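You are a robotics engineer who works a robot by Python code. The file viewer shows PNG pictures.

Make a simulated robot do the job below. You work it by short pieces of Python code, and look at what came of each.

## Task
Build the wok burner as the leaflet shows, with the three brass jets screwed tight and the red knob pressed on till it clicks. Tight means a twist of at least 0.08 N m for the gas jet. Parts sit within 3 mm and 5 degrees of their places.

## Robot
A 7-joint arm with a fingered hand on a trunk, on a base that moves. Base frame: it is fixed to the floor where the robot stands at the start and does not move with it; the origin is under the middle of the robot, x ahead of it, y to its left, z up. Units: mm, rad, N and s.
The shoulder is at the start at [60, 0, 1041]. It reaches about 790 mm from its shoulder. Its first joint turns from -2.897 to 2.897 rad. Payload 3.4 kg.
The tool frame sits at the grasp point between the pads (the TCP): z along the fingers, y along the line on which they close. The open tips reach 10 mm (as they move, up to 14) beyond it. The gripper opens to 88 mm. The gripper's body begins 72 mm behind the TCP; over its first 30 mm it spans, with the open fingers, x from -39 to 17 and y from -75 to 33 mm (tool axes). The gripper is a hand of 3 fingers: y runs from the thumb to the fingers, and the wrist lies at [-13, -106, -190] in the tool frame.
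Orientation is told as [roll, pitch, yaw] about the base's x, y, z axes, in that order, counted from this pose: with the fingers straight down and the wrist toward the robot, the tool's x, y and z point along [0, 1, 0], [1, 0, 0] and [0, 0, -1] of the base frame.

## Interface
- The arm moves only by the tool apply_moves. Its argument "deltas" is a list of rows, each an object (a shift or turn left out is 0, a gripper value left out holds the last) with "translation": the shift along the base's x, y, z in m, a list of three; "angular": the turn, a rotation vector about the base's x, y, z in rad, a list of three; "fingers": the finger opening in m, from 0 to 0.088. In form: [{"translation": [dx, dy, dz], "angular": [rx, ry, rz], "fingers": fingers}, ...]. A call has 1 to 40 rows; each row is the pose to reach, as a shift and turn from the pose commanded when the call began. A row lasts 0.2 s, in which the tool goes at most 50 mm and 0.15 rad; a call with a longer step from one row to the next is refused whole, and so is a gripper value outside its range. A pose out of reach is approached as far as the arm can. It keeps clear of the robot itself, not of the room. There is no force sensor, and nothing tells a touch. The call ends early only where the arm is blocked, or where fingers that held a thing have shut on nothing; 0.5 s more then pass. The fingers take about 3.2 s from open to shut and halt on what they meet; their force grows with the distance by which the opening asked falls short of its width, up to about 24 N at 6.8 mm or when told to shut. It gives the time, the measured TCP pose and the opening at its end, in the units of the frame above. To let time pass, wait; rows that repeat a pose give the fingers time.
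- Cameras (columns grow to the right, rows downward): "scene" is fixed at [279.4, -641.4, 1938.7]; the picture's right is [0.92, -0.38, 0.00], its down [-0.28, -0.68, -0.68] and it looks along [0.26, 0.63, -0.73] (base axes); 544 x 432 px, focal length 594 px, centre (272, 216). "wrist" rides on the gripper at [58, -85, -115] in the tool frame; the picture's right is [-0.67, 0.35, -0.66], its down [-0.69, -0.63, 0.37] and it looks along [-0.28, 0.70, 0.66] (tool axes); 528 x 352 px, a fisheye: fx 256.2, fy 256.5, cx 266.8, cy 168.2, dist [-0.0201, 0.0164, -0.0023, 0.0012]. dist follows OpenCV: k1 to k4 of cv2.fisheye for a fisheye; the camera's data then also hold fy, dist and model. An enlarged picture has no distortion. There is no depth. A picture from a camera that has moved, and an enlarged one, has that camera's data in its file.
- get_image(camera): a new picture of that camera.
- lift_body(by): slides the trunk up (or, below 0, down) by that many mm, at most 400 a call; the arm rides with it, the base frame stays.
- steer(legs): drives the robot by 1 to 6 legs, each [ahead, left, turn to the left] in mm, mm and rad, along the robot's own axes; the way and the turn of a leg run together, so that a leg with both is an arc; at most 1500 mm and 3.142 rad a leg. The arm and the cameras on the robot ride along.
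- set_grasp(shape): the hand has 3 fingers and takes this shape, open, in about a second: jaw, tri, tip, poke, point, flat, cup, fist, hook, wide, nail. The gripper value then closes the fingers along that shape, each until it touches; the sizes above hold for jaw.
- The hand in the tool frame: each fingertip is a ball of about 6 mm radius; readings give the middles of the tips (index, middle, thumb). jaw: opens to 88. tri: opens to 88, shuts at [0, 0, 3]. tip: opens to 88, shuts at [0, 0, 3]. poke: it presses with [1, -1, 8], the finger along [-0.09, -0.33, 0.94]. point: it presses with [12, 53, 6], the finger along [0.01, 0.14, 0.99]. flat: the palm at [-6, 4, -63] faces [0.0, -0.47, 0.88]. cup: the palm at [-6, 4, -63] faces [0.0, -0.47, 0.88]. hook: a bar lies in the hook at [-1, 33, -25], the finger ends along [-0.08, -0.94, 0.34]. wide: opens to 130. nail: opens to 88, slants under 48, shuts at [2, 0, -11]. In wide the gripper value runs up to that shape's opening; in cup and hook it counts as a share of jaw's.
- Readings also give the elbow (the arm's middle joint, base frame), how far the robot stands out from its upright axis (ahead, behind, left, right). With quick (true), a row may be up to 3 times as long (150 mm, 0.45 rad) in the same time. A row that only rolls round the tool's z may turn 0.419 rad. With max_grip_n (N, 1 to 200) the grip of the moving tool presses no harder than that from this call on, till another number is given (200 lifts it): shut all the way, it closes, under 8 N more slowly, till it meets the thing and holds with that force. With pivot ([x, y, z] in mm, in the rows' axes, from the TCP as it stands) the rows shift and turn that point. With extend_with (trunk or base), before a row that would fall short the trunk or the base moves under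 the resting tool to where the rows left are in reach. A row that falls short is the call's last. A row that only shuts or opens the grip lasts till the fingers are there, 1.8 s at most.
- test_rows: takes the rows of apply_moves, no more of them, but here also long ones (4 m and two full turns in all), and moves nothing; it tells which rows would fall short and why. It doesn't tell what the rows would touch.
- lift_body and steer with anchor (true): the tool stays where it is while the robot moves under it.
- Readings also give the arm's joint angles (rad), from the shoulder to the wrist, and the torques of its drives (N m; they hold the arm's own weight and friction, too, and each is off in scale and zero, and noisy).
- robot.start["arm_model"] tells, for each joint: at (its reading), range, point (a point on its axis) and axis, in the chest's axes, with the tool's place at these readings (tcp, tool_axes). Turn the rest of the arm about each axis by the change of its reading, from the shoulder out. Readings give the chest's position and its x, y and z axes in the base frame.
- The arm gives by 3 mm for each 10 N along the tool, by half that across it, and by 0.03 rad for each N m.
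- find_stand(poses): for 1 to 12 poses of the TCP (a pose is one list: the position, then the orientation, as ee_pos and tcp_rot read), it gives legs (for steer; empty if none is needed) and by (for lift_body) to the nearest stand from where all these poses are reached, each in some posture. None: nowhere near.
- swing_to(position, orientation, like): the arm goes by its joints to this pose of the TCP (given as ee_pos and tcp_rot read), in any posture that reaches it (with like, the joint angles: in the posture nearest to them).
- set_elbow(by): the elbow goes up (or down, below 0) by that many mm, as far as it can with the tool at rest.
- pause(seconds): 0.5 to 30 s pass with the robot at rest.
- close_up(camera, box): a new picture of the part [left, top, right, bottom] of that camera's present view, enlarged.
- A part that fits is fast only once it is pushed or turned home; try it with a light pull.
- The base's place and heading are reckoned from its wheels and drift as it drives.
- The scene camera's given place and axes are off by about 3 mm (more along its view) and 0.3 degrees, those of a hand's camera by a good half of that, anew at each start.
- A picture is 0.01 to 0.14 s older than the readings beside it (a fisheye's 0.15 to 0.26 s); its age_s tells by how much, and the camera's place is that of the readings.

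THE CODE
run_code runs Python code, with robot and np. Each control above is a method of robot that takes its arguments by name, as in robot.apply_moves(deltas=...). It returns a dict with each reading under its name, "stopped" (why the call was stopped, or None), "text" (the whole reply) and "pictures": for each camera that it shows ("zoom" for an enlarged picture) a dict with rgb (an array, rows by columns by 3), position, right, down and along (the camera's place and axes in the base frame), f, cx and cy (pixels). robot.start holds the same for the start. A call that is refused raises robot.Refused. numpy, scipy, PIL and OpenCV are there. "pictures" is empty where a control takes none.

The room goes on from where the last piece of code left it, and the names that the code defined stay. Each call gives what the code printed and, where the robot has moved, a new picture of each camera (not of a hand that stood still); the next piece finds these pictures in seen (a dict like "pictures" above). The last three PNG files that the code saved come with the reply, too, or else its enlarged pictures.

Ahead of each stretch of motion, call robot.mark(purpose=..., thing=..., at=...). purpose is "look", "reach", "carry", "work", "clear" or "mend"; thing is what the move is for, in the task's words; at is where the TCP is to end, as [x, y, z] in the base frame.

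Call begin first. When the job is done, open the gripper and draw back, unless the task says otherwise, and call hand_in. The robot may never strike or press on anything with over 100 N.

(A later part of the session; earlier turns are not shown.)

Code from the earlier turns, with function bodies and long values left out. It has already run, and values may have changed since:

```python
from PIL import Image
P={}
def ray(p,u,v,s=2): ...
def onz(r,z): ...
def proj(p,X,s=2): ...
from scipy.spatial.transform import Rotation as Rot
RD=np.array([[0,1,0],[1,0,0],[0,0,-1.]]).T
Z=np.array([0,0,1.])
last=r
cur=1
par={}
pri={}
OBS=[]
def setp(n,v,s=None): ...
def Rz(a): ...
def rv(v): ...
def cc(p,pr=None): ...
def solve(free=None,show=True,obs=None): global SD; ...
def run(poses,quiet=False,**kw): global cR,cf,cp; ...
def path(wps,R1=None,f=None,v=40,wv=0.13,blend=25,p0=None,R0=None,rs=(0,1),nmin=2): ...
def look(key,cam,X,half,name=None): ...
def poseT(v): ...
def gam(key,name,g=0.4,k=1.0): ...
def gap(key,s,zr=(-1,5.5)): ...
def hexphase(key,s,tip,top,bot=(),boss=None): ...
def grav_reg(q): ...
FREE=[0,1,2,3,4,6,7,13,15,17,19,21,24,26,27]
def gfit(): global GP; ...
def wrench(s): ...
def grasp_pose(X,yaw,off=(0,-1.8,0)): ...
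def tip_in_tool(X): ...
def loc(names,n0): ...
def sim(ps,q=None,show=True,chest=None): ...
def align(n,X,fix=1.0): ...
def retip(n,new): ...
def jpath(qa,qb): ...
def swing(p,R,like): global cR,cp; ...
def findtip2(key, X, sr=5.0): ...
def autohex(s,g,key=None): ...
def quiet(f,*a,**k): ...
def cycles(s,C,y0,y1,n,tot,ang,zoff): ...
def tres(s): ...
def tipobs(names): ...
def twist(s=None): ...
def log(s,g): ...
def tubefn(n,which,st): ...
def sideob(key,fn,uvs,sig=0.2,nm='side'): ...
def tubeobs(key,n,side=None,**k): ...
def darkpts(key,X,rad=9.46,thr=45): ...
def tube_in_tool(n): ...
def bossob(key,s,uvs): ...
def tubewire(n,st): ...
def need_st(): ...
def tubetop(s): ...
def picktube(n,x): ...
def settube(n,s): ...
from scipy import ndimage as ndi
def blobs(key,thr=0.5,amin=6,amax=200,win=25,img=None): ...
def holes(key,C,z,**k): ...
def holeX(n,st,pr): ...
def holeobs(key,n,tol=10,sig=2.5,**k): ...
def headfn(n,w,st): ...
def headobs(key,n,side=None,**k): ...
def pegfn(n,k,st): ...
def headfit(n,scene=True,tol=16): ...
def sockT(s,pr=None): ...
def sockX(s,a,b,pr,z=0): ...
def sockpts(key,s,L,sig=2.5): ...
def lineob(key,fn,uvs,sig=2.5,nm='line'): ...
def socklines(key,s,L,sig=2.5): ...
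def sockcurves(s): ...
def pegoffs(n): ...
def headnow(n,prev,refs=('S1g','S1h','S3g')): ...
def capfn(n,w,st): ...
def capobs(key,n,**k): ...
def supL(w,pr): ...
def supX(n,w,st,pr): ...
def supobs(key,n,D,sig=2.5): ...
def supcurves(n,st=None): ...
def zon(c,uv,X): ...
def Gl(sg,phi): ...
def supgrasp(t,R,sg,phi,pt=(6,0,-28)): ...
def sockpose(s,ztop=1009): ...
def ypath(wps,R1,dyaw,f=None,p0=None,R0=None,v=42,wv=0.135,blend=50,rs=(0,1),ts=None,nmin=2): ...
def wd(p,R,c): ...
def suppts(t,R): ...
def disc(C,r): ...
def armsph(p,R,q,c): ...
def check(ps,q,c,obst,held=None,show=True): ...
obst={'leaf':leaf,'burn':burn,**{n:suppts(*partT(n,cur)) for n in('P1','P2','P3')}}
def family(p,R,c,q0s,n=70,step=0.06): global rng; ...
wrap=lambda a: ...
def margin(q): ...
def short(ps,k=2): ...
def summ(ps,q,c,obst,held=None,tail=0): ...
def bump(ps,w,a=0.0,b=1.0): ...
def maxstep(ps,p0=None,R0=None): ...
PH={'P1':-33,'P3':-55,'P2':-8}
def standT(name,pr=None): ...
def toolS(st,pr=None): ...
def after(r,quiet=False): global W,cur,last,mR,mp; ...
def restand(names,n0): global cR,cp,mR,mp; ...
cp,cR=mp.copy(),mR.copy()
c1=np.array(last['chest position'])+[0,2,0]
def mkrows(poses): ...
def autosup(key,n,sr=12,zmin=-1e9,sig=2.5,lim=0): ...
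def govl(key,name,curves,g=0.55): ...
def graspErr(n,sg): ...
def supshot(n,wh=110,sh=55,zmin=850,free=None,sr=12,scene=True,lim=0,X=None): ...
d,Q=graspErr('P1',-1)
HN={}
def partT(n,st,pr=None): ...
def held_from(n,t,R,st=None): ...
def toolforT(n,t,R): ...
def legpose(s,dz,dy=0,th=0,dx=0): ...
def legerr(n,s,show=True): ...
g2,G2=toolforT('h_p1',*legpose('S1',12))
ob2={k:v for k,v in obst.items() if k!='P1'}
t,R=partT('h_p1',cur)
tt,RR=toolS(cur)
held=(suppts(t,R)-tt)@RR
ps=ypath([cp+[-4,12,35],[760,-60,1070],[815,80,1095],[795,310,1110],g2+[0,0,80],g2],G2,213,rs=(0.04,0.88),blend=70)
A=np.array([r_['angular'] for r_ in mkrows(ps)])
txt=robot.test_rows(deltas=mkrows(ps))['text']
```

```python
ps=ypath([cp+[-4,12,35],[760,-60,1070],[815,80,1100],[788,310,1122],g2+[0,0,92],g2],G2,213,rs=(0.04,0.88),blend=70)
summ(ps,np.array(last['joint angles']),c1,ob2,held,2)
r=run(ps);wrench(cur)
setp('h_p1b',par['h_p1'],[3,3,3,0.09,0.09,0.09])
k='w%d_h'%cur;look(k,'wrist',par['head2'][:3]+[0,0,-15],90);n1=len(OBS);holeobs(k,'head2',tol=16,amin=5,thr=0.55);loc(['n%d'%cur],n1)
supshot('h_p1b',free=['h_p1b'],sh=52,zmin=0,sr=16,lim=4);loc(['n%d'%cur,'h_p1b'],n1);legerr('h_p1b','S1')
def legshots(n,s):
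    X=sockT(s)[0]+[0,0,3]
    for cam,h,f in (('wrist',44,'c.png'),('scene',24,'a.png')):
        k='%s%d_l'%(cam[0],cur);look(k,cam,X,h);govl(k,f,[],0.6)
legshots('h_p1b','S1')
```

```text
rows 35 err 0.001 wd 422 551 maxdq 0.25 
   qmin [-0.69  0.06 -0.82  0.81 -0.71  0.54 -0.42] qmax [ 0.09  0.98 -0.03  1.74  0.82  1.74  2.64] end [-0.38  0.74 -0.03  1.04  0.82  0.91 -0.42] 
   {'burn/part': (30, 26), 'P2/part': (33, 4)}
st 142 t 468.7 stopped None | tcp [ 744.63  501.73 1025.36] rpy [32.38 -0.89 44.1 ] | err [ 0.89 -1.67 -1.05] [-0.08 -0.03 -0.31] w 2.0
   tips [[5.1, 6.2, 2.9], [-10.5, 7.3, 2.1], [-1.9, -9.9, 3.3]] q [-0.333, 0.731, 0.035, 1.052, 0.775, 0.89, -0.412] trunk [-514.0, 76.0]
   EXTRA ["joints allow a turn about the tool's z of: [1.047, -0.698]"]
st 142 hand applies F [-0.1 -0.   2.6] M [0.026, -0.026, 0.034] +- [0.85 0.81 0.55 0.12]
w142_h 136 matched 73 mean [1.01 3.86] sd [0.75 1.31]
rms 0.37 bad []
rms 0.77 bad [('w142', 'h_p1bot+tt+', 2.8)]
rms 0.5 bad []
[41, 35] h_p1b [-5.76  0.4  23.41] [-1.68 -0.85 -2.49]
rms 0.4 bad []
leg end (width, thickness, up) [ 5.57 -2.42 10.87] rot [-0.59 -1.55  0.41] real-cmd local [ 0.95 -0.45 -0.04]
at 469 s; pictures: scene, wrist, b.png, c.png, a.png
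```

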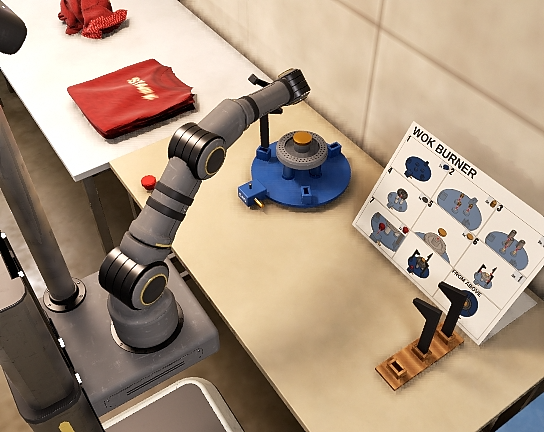

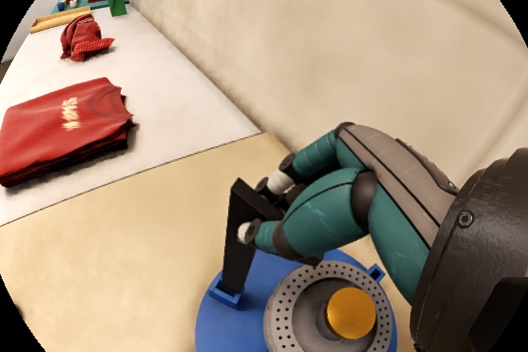

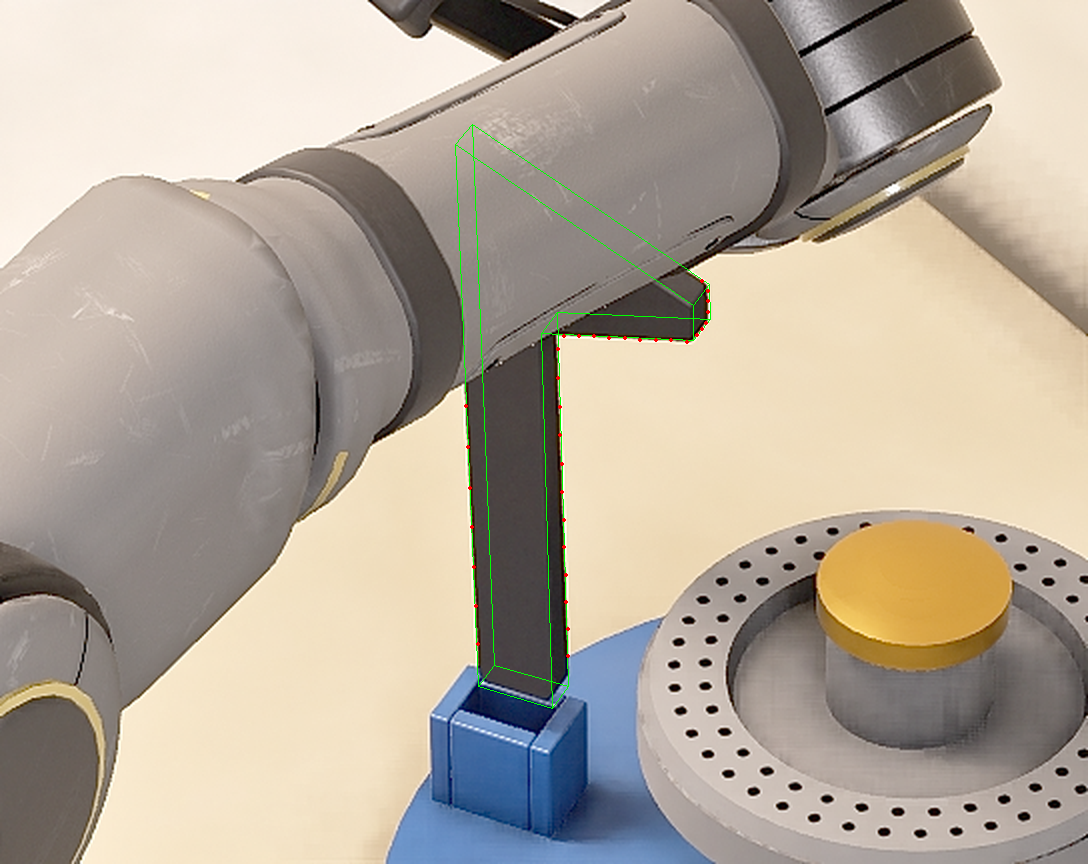

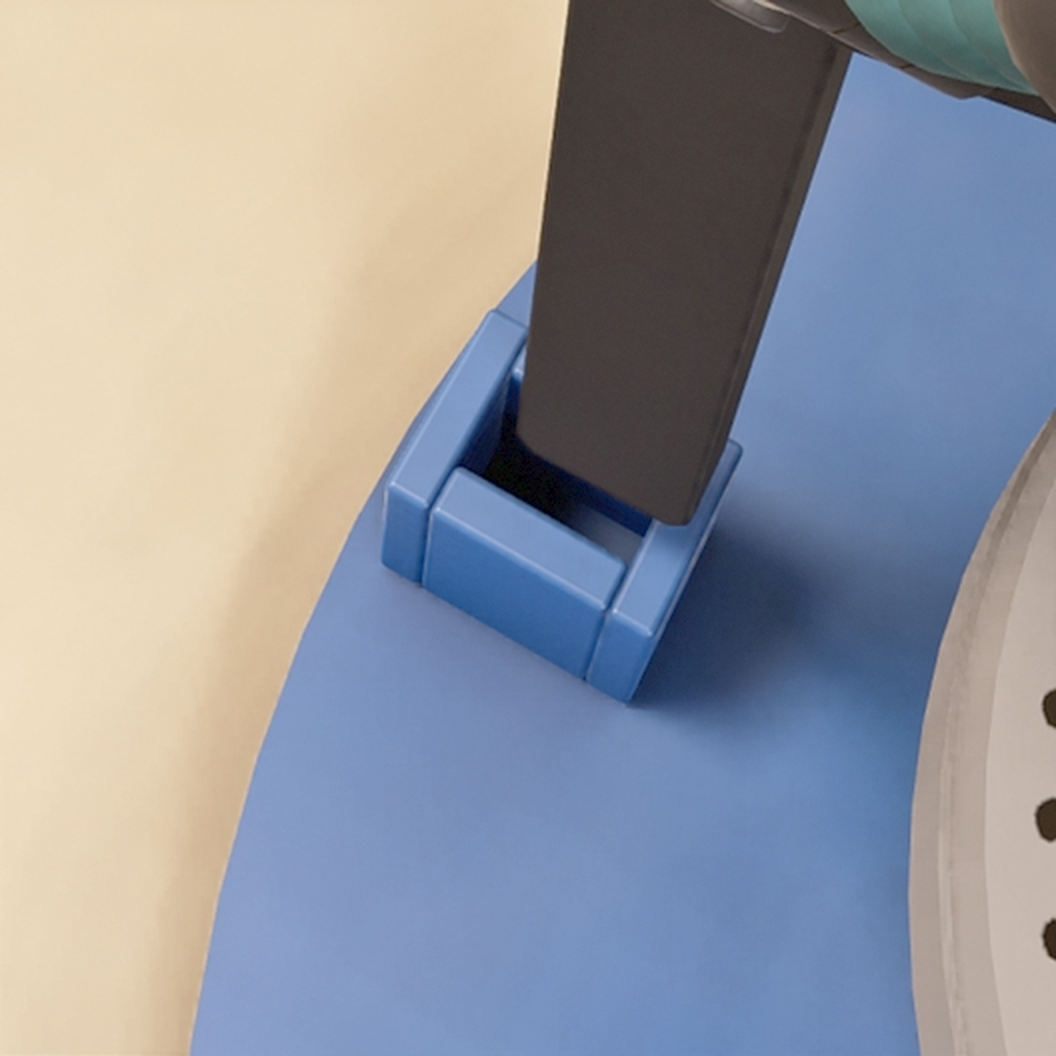

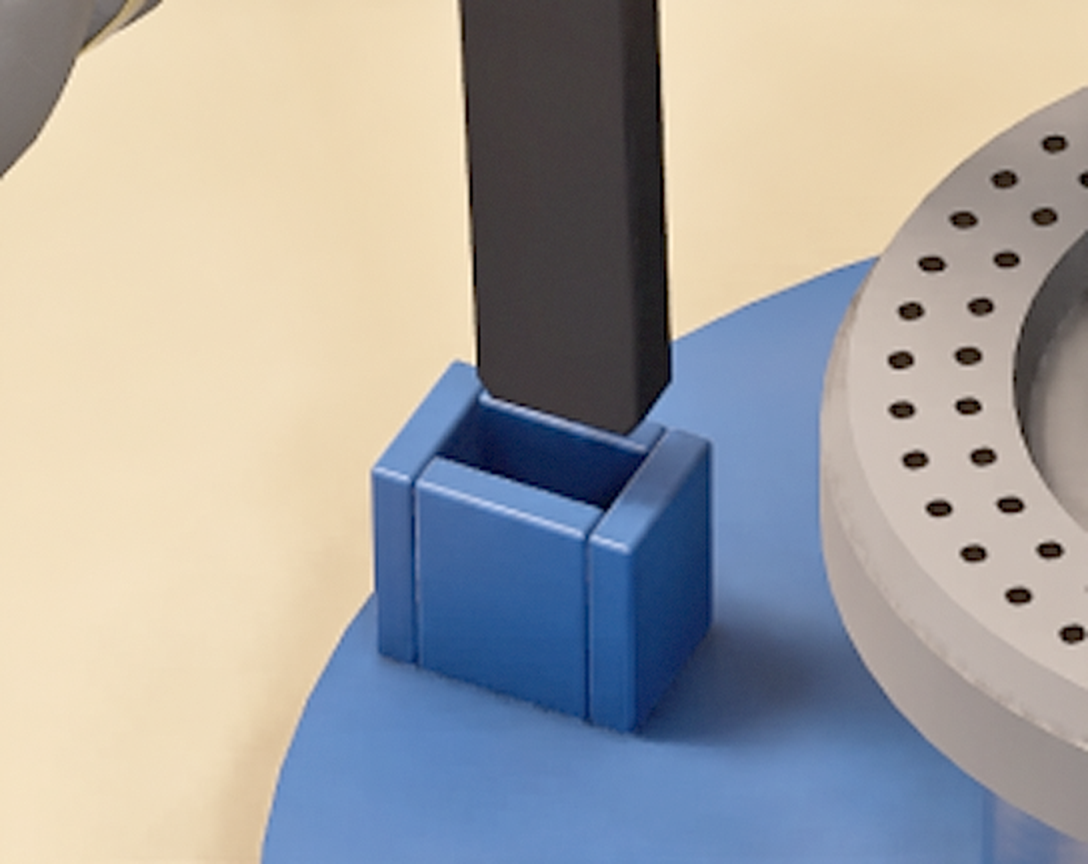

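```python
def autoline(key,fn,s0=0.2,s1=0.8,m=7,sr=8,sig=1.5,nm='al',sign=0):
    p=P[key];c=cc(p);img=ndi.gaussian_filter((p['rgb']/255.)**0.7*255,(0.6,0.6,0));A,B=np.array(fn(par))
    uv=proj(c,A+np.outer(np.linspace(s0,s1,m),B-A));t=uv[-1]-uv[0];t/=np.linalg.norm(t);o=np.array([t[1],-t[0]]);o*=np.sign(o[1]);ss=np.arange(-sr-2,sr+2.1,0.5);Gs=[]
    for u in uv:
        q=(u+np.outer(ss,o))/2-0.5
        pr_=np.stack([ndi.map_coordinates(img[...,k],[q[:,1],q[:,0]],order=1) for k in range(3)],1);gd=np.gradient(pr_,axis=0)
        Gs.append(np.linalg.norm(gd,axis=1)*(1 if sign==0 else gd[:,2]*sign>0))
    Gs=np.array(Gs);j=Gs.mean(0)[4:-4].argmax()+4;pts_=[];of=[]
    for u,gr in zip(uv,Gs):
        lo=max(3,j-5);i=gr[lo:min(len(ss)-3,j+6)].argmax()+lo;w=gr[i-3:i+4]**2+1e-9;of.append(ss[i-3:i+4]@w/w.sum());pts_.append(u+o*of[-1])
    lineob(key,fn,pts_,sig,nm);p.setdefault('pts',{})[nm]=pts_;return nm,np.mean(of).round(1).item(),np.std(of).round(1).item()
def legedge(key,n,side,**k):
    st=P[key]['st'];return autoline(key,lambda pr:[supX(n,'ob'+side,st,pr),supX(n,'ib'+side,st,pr)],nm='legend',**k)
def sockedge(key,s,w,v,**k):
    return autoline(key,lambda pr:[sockX(s,v,e,pr,-0.3) if w=='a' else sockX(s,e,v,pr,-0.3) for e in((-2,2) if w=='a' else(-1,1))],nm=s+w+str(v),**k)
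n2=len(OBS)
print(legedge('w142_l','h_p1b','-',sr=10),legedge('s142_l','h_p1b','-',sr=7),legedge('s_legend','h_p1','+',sr=12),sockedge('w142_l','S1','b',1),sockedge('w142_l','S1','a',2,sr=5),sockedge('s142_l','S1','b',1,sr=5))
sockpts('w142_l','S1',{(2,-2):(495,309),(-2,-2):(744,445)});socklines('w142_l','S1',{('a',1):[(443,487)],('a',-1):[(618,587)]})
print(autosup('w142_l','h_p1b',8,lim=4),autosup('s142_l','h_p1b',8,lim=4))
L_=[o for o in OBS if o[0] in('w141','s141')]+OBS[n1:]
sv=pri['supd'];pri['supd']=(par['supd'].copy(),np.array([0.1,0.1,0.05,0.05,0.05,0.05,1.]))
solve(['n142','h_p1b','n141','h_p1','supd'],obs=L_);print(par['supd']);legerr('h_p1b','S1')
govl('w142_l','c.png',supcurves('h_p1b')+sockcurves('S1'),0.6);govl('s142_l','a.png',supcurves('h_p1b')+sockcurves('S1'),0.6)
```

```text
('legend', -7.5, 1.5) ('legend', -4.8, 1.2) ('legend', 9.3, 1.0) ('S1b1', 3.8, 0.5) ('S1a2', -2.9, 2.0) ('S1b1', 2.2, 0.3)
22 10
rms 0.67 bad []
[ 10.7    4.63  51.84 -28.69 -38.86 -49.06 167.39]
leg end (width, thickness, up) [ 5.43 -1.47 10.73] rot [-0.16 -1.48 -0.04] real-cmd local [ 0.85 -0.47 -0.26]
at 469 s; pictures: c.png, a.png
```

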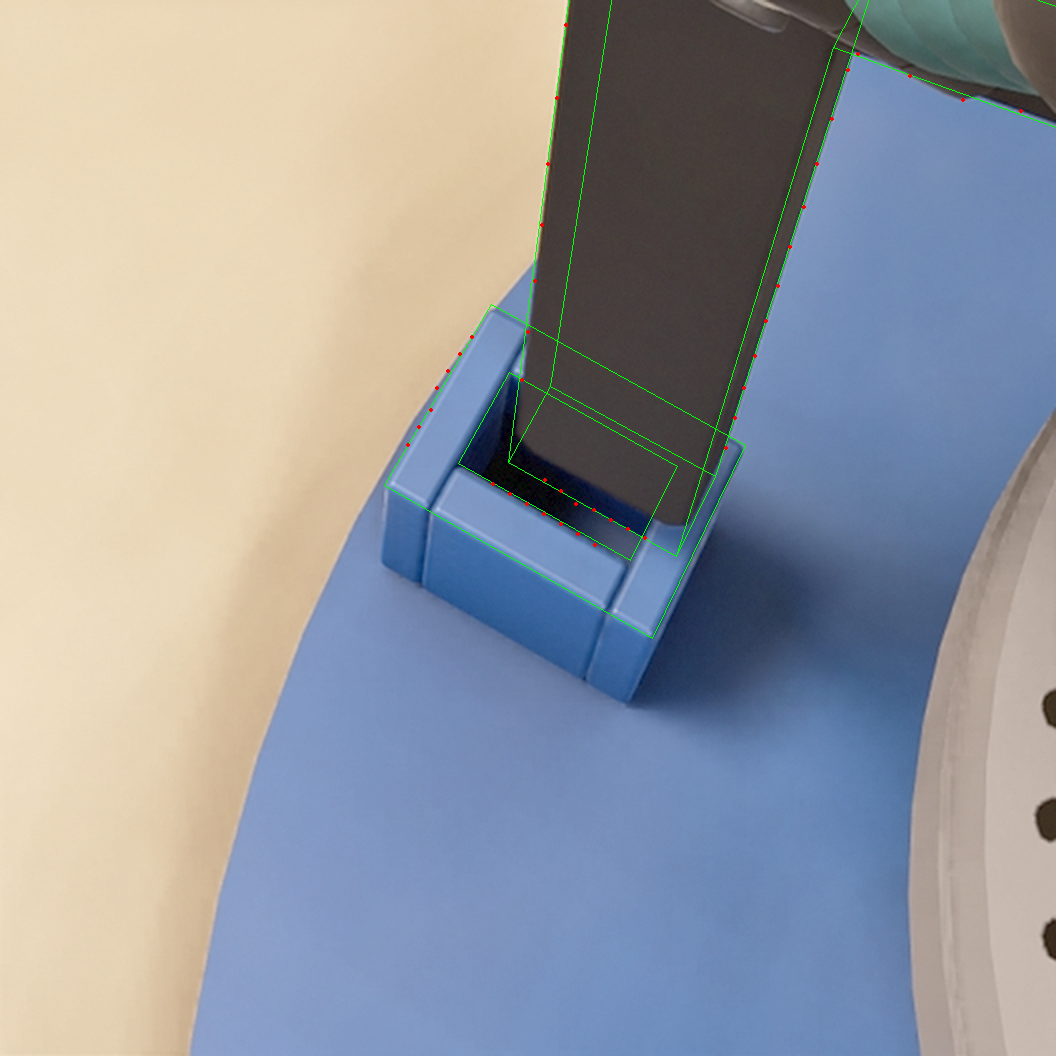

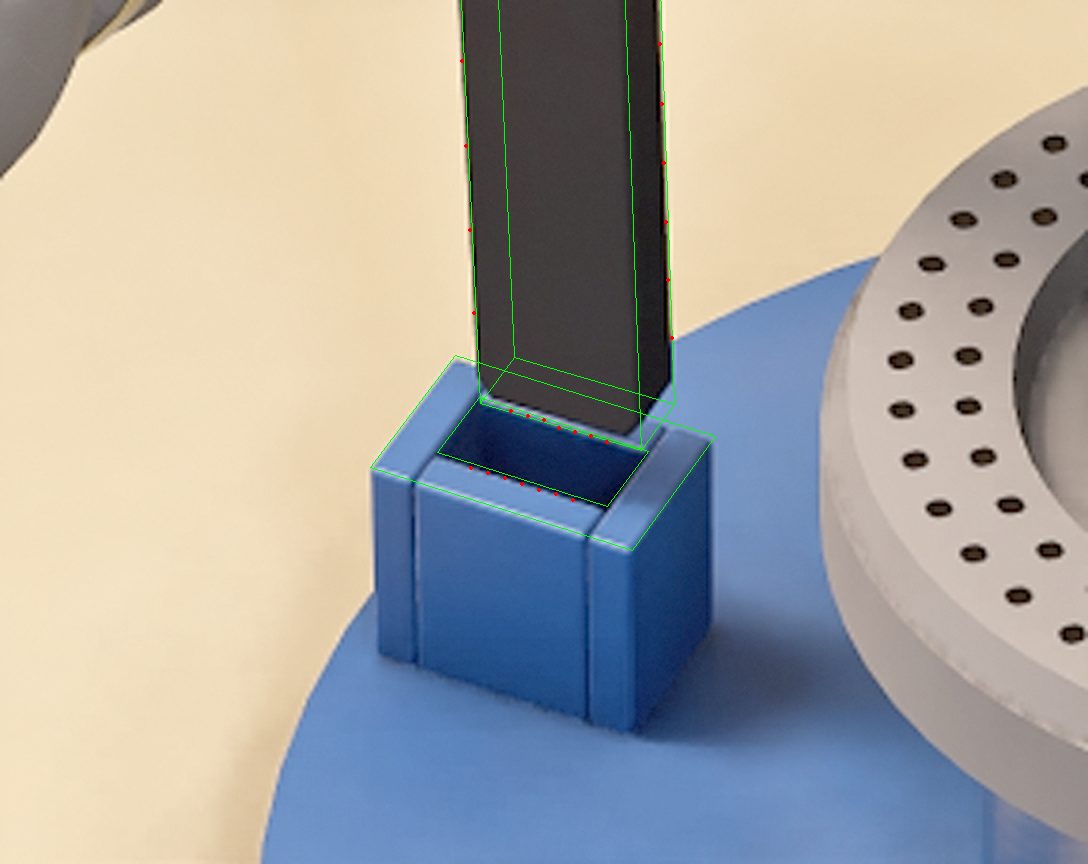

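```python
OBS[:]=[o for o in OBS if not(o[1]=='legend' and '142' in o[0])]
supobs('w142_l','h_p1b',{'bot-':[(545,459),(570,474),(600,492),(620,503),(645,517)]},1.0)
supobs('s142_l','h_p1b',{'bot-':[(510,401),(535,408.5),(560,416),(585,423.5),(610,431)]},1.0)
L_=[o for o in OBS if o[0] in('w141','s141')]+OBS[n1:]
solve(['n142','h_p1b','n141','h_p1','supd'],obs=L_);print(par['supd']);legerr('h_p1b','S1');print(par['h_p1b'][:3],np.degrees(par['h_p1b'][3:]),par['h_p1'][:3],np.degrees(par['h_p1'][3:]))
for k in('w142_l','s142_l'): P[k]['pts']={}
govl('w142_l','c.png',supcurves('h_p1b')+sockcurves('S1'),0.6);govl('s142_l','a.png',supcurves('h_p1b')+sockcurves('S1'),0.6);govl('w142','b.png',supcurves('h_p1b'))
```

```text
rms 0.74 bad [('w142_l', 'S1a2', 1.9)]
[ 10.79   4.6   51.83 -28.68 -38.86 -49.07 167.75]
leg end (width, thickness, up) [ 4.67  0.52 10.55] rot [ 0.76 -1.18 -0.14] real-cmd local [ 0.72 -0.54 -0.21]
[-5.29 -0.53 24.03] [-0.37 -0.41 -2.91] [-5.67  0.4  24.73] [-0.62  0.7  -3.11]
at 469 s; pictures: c.png, a.png, b.png
```

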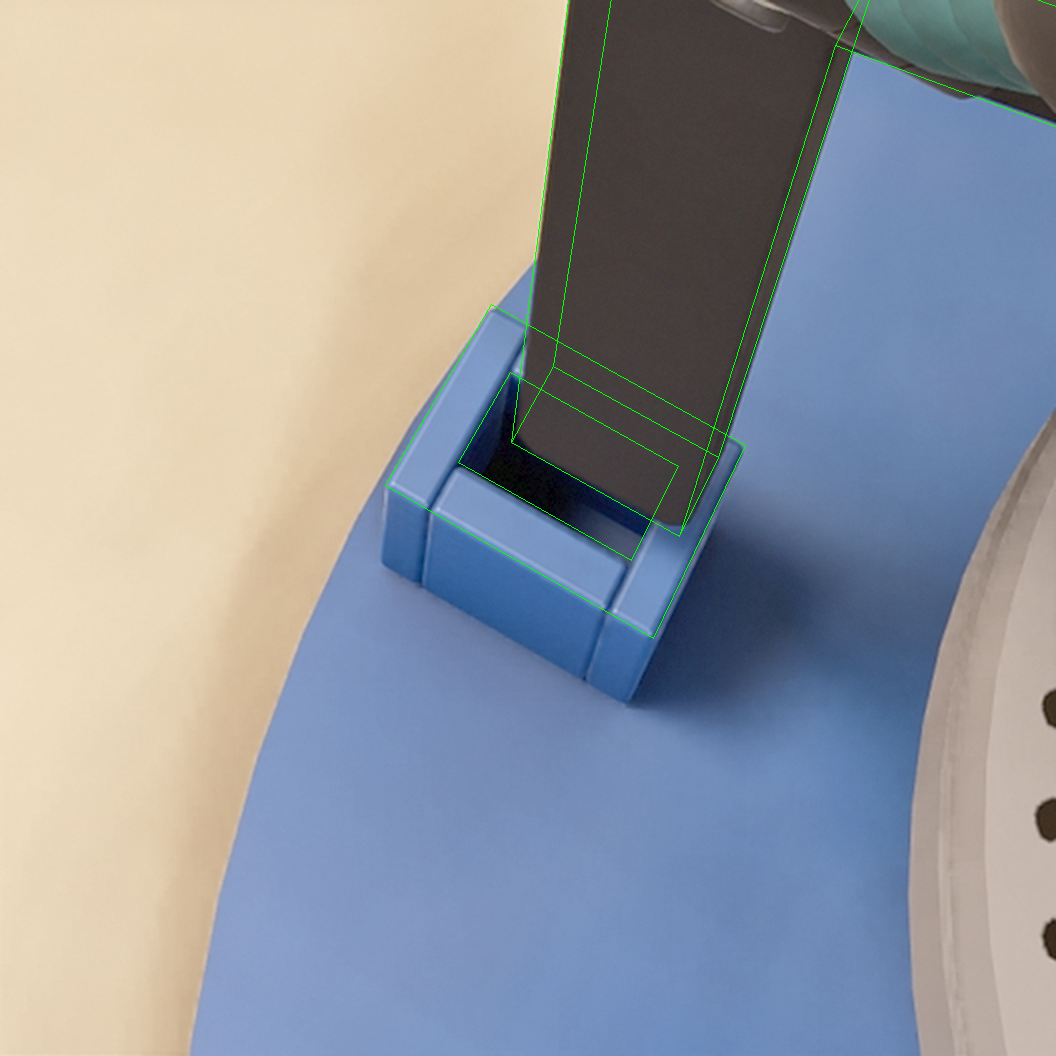

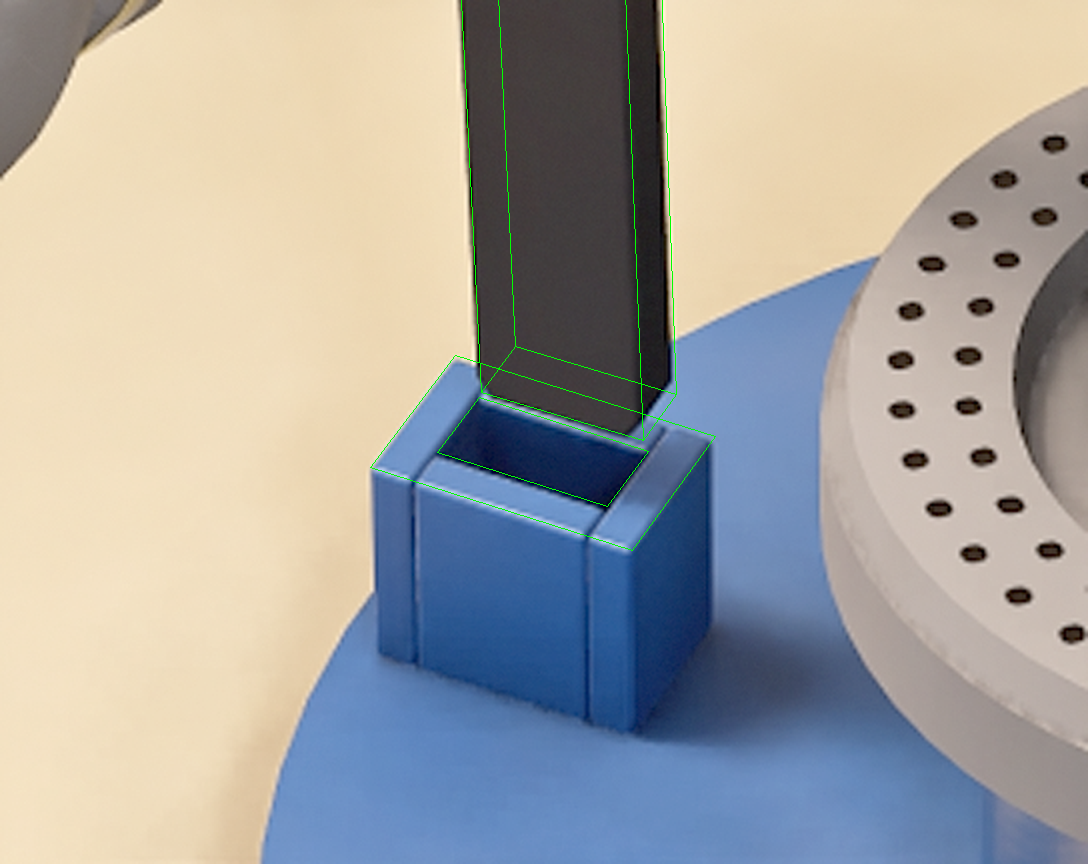

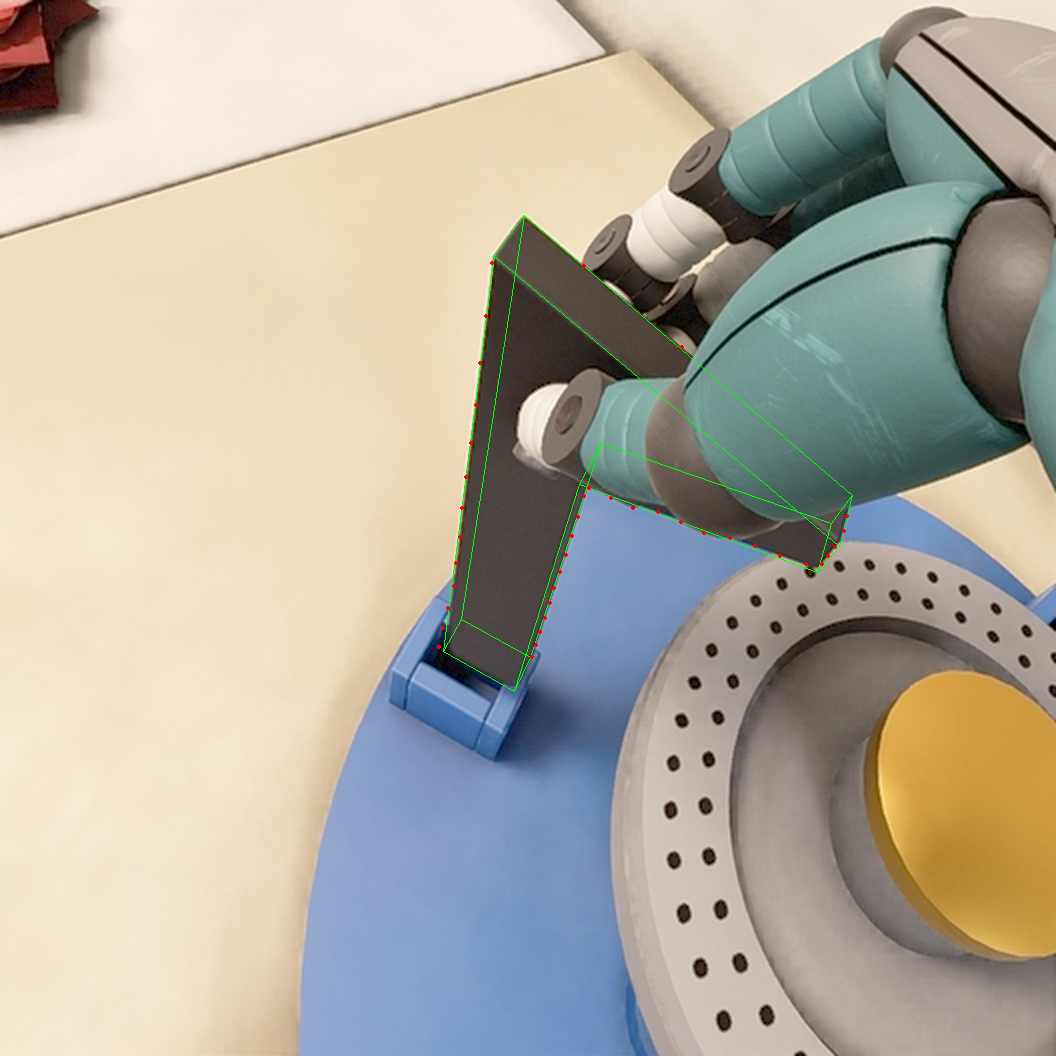

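```python
e,w=legerr('h_p1b','S1');R0=sockT('S1')[1]@Rz(np.pi)
d=R0@(np.array([0,-0.4,1.5])-e)
r=run(path([cp+d*[1,1,0.4],cp+d],nmin=4,blend=3))
def legnow(n,prev,s,sh=52,hh=90):
    global n1
    setp(n,par[prev],[0.5,0.5,0.5,0.03,0.03,0.03]);n1=len(OBS)
    k='w%d_h'%cur;look(k,'wrist',par['head2'][:3]+[0,0,-15],hh);quiet(holeobs,k,'head2',tol=16,amin=5,thr=0.55);quiet(loc,['n%d'%cur],n1)
    legerr(n,s)
    quiet(supshot,n,free=[n],sh=sh,zmin=874,sr=10,lim=4);legshots(n,s)
    for k in('w%d_l'%cur,'s%d_l'%cur): autosup(k,n,8,zmin=874,lim=4)
    loc(['n%d'%cur,n],n1);return legerr(n,s)
legnow('h_p1c','h_p1b','S1')
```

```text
leg end (width, thickness, up) [ 4.67  0.52 10.55] rot [ 0.76 -1.18 -0.14] real-cmd local [ 0.72 -0.54 -0.21]
st 143 t 469.8 stopped None | tcp [ 742.42  505.14 1016.15] rpy [32.38 -0.89 44.01] | err [ 2.46 -1.16 -1.2 ] [-0.08 -0.02 -0.4 ] w 2.0
   tips [[5.1, 6.2, 2.9], [-10.5, 7.3, 2.1], [-1.9, -9.9, 3.3]] q [-0.335, 0.728, 0.045, 1.089, 0.784, 0.86, -0.431] trunk [-514.0, 76.0]
   EXTRA ["joints allow a turn about the tool's z of: [1.047, -0.698]"]
leg end (width, thickness, up) [ 0.36 -1.15  2.73] rot [ 0.52 -1.04 -0.13] real-cmd local [ 1.44 -0.68  1.02]
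rms 0.37 bad []
leg end (width, thickness, up) [ 0.81 -1.98  1.93] rot [ 0.2  -1.28  0.24] real-cmd local [ 1.3  -0.93  0.8 ]
at 470 s; pictures: scene, wrist, b.png, c.png, a.png
```

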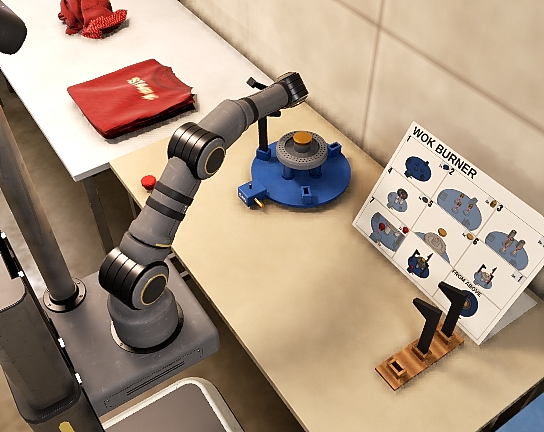

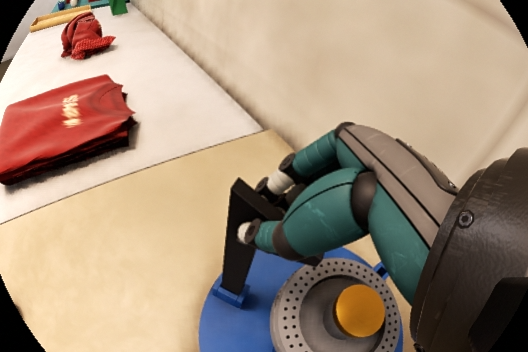

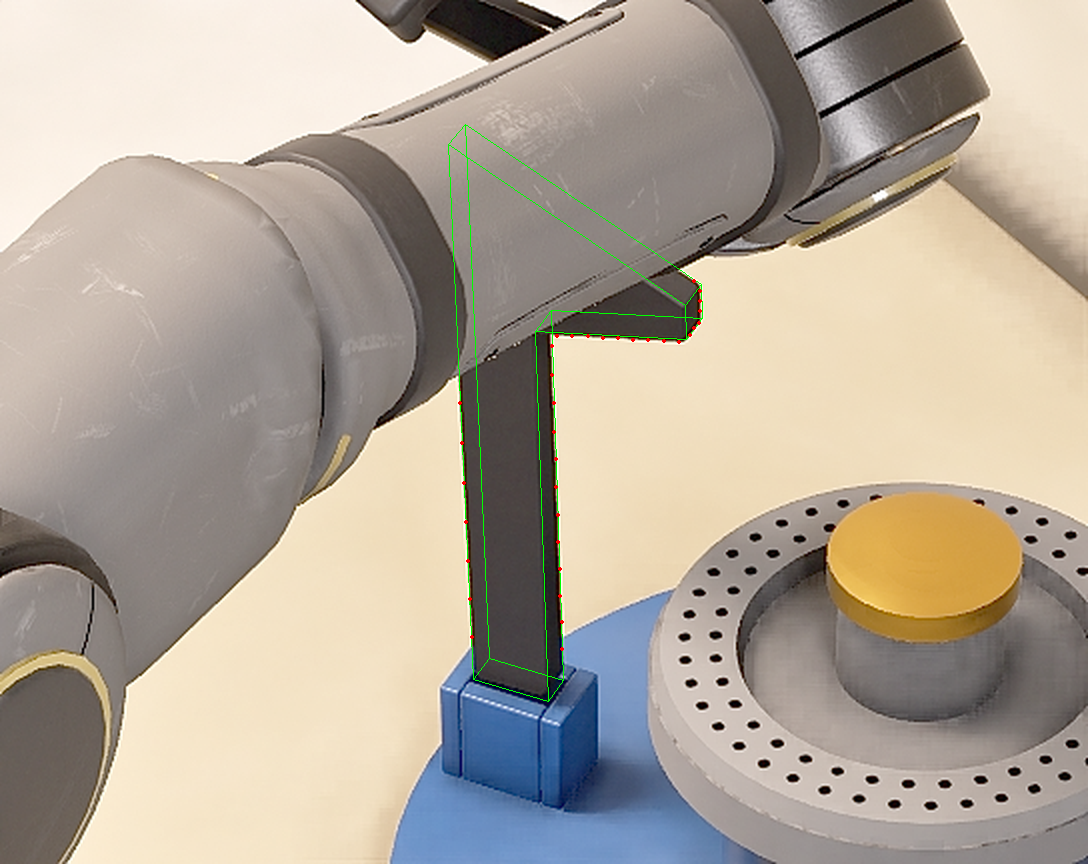

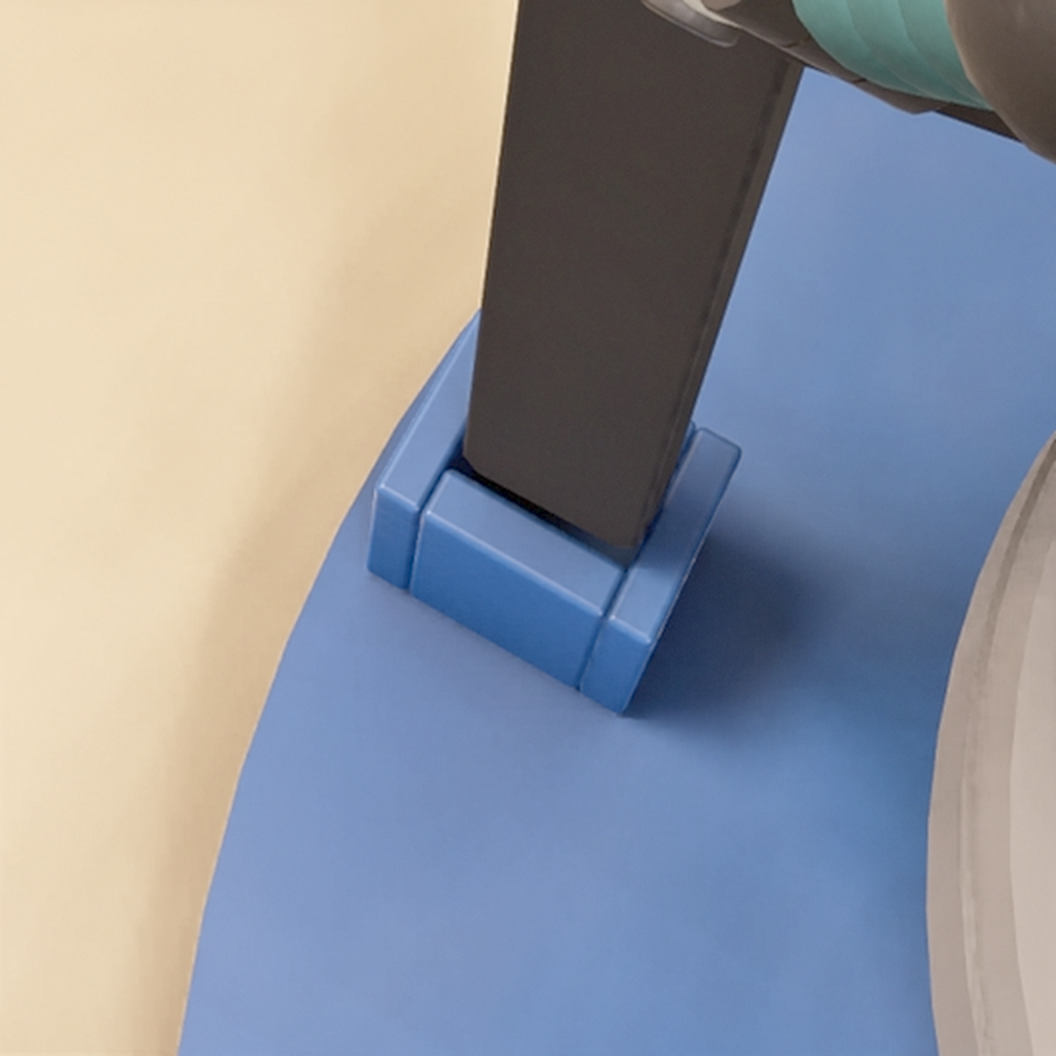

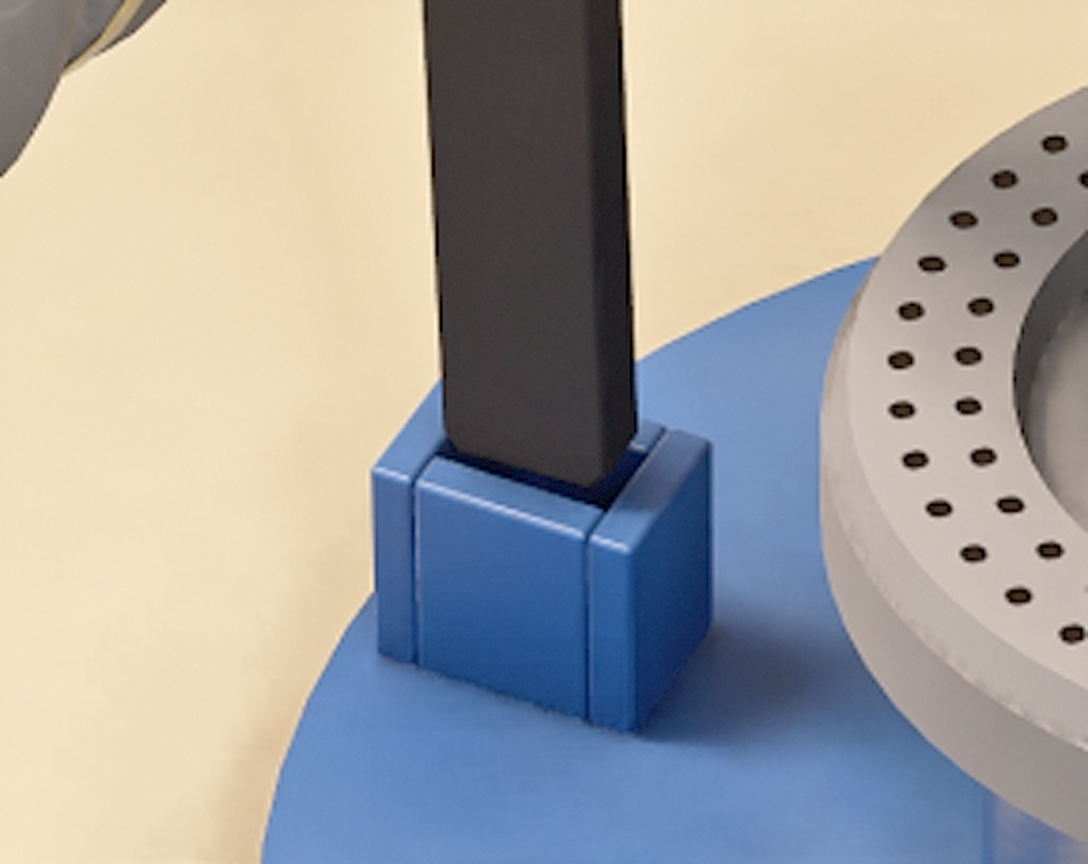

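```python
def crop(key,name,cx,cy,hw=110,g=0.5):
    a=((P[key]['rgb']/255.)**g*255).astype(np.uint8);im=Image.fromarray(a).resize((880,880),Image.BICUBIC,box=((cx-hw)/2,(cy-hw)/2,(cx+hw)/2,(cy+hw)/2));im.save(name)
def profile(key,s,side,x0=-6,x1=6):
    """colour across the near wall's slot edge, against local y on the mouth plane"""
    p=P[key];c=cc(p);t,R=sockT(s);R0=R@Rz(np.pi);ys=side*np.arange(8,-8,-0.1);xs=np.linspace(x0,x1,13)
    X=t+np.array([[x,y,0] for y in ys for x in xs])@R0.T;q=proj(c,X,1)-0.5;img=(p['rgb']/255.)**0.7*255
    A=np.stack([ndi.map_coordinates(img[...,k],[q[:,1],q[:,0]],order=1) for k in range(3)],1).reshape(len(ys),len(xs),3).mean(1)
    o=R0.T@(c['position']-t);return ys,A,(side*5-o[1])/o[2]
def gapsolve(s,side,pw,ps_):
    """pw,ps_: (key, leg-end pixels, wall-edge pixels)"""
    t,R=sockT(s);R0=R@Rz(np.pi);A=[];b=[]
    for key,Lg,Wl in(pw,ps_):
        c=cc(P[key]);f=lambda L:np.mean([(R0.T@(onz(ray(c,*uv),t[2])-t))[1] for uv in L]);o=R0.T@(c['position']-t)
        A.append([1,(side*5-o[1])/o[2]]);b.append(f(Lg)-f(Wl));print(key,'wall at',round(f(Wl),2),'gap',round(b[-1],2),'slope',round(A[-1][1],2))
    x=np.linalg.solve(A,b);print('leg face inside wall by',round(-side*x[0],2),'height',round(x[1],2));return x
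gapsolve('S1',-1,('w143_l',[(490,477),(540,504),(580,526)],[(490,487),(540,515),(580,538)]),('s143_l',[(470,453),(520,467),(580,484)],[(470,467),(520,482),(580,500)]))
for k in('w143_l','s143_l'):
    ys,A,sl=profile(k,'S1',-1,-6,1);print(k,sl)
    for ch in(0,2):
        gd=np.gradient(ndi.gaussian_filter1d(A[:,ch],1.5));ii=[i for i in range(1,len(ys)-1) if abs(gd[i])>abs(gd[i-1]) and abs(gd[i])>=abs(gd[i+1]) and abs(gd[i])>1]
        print('   ',ch,[(round(ys[i],1).item(),round(gd[i],1).item()) for i in ii])
```

```text
w143_l wall at -5.81 gap 0.98 slope 0.3
s143_l wall at -6.13 gap 2.45 slope 1.03
leg face inside wall by 0.38 height 2.01
w143_l 0.2981757774877014
    0 [(-6.7, -9.6), (-6.2, -7.8), (-5.1, 9.4)]
    2 [(-6.2, -14.9), (-5.1, 8.7)]
s143_l 1.028809588419723
    0 [(-6.4, -8.7), (-3.9, 3.9)]
    2 [(-6.4, -12.4), (-3.7, 1.5)]
at 470 s; pictures: none, as the robot has not moved
```

```python
r=run([(cp+R0@[-0.3,0.3,-1.2],cR,None),(cp+R0@[-0.4,0.3,-3.5],cR,None),(cp+R0@[-0.4,0.3,-6],cR,None)]);wrench(cur)
legnow('h_p1d','h_p1b','S1')
```

```text
st 144 t 470.7 stopped None | tcp [ 741.45  507.05 1011.14] rpy [32.4  -1.07 44.13] | err [ 1.53  0.25 -0.21] [ 0.06 -0.14 -0.28] w 1.4
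   tips [[5.1, 6.2, 2.9], [-11.1, 6.5, 3.3], [-0.3, -10.6, 2.7]] q [-0.335, 0.737, 0.051, 1.094, 0.787, 0.848, -0.44] trunk [-514.0, 76.0]
   EXTRA ["joints allow a turn about the tool's z of: [1.047, -0.698]"]
st 144 hand applies F [ 0.  -0.1  2.9] M [0.027, -0.03, 0.035] +- [0.84 0.82 0.58 0.12]
leg end (width, thickness, up) [-0.17  0.02 -2.91] rot [ 0.71 -1.06 -0.13] real-cmd local [ 1.25 -0.31  1.37]
rms 0.44 bad []
leg end (width, thickness, up) [ 1.15 -1.57 -3.11] rot [ 0.21 -1.84 -1.91] real-cmd local [ 0.91 -0.87  1.64]
at 471 s; pictures: scene, wrist, b.png, c.png, a.png
```

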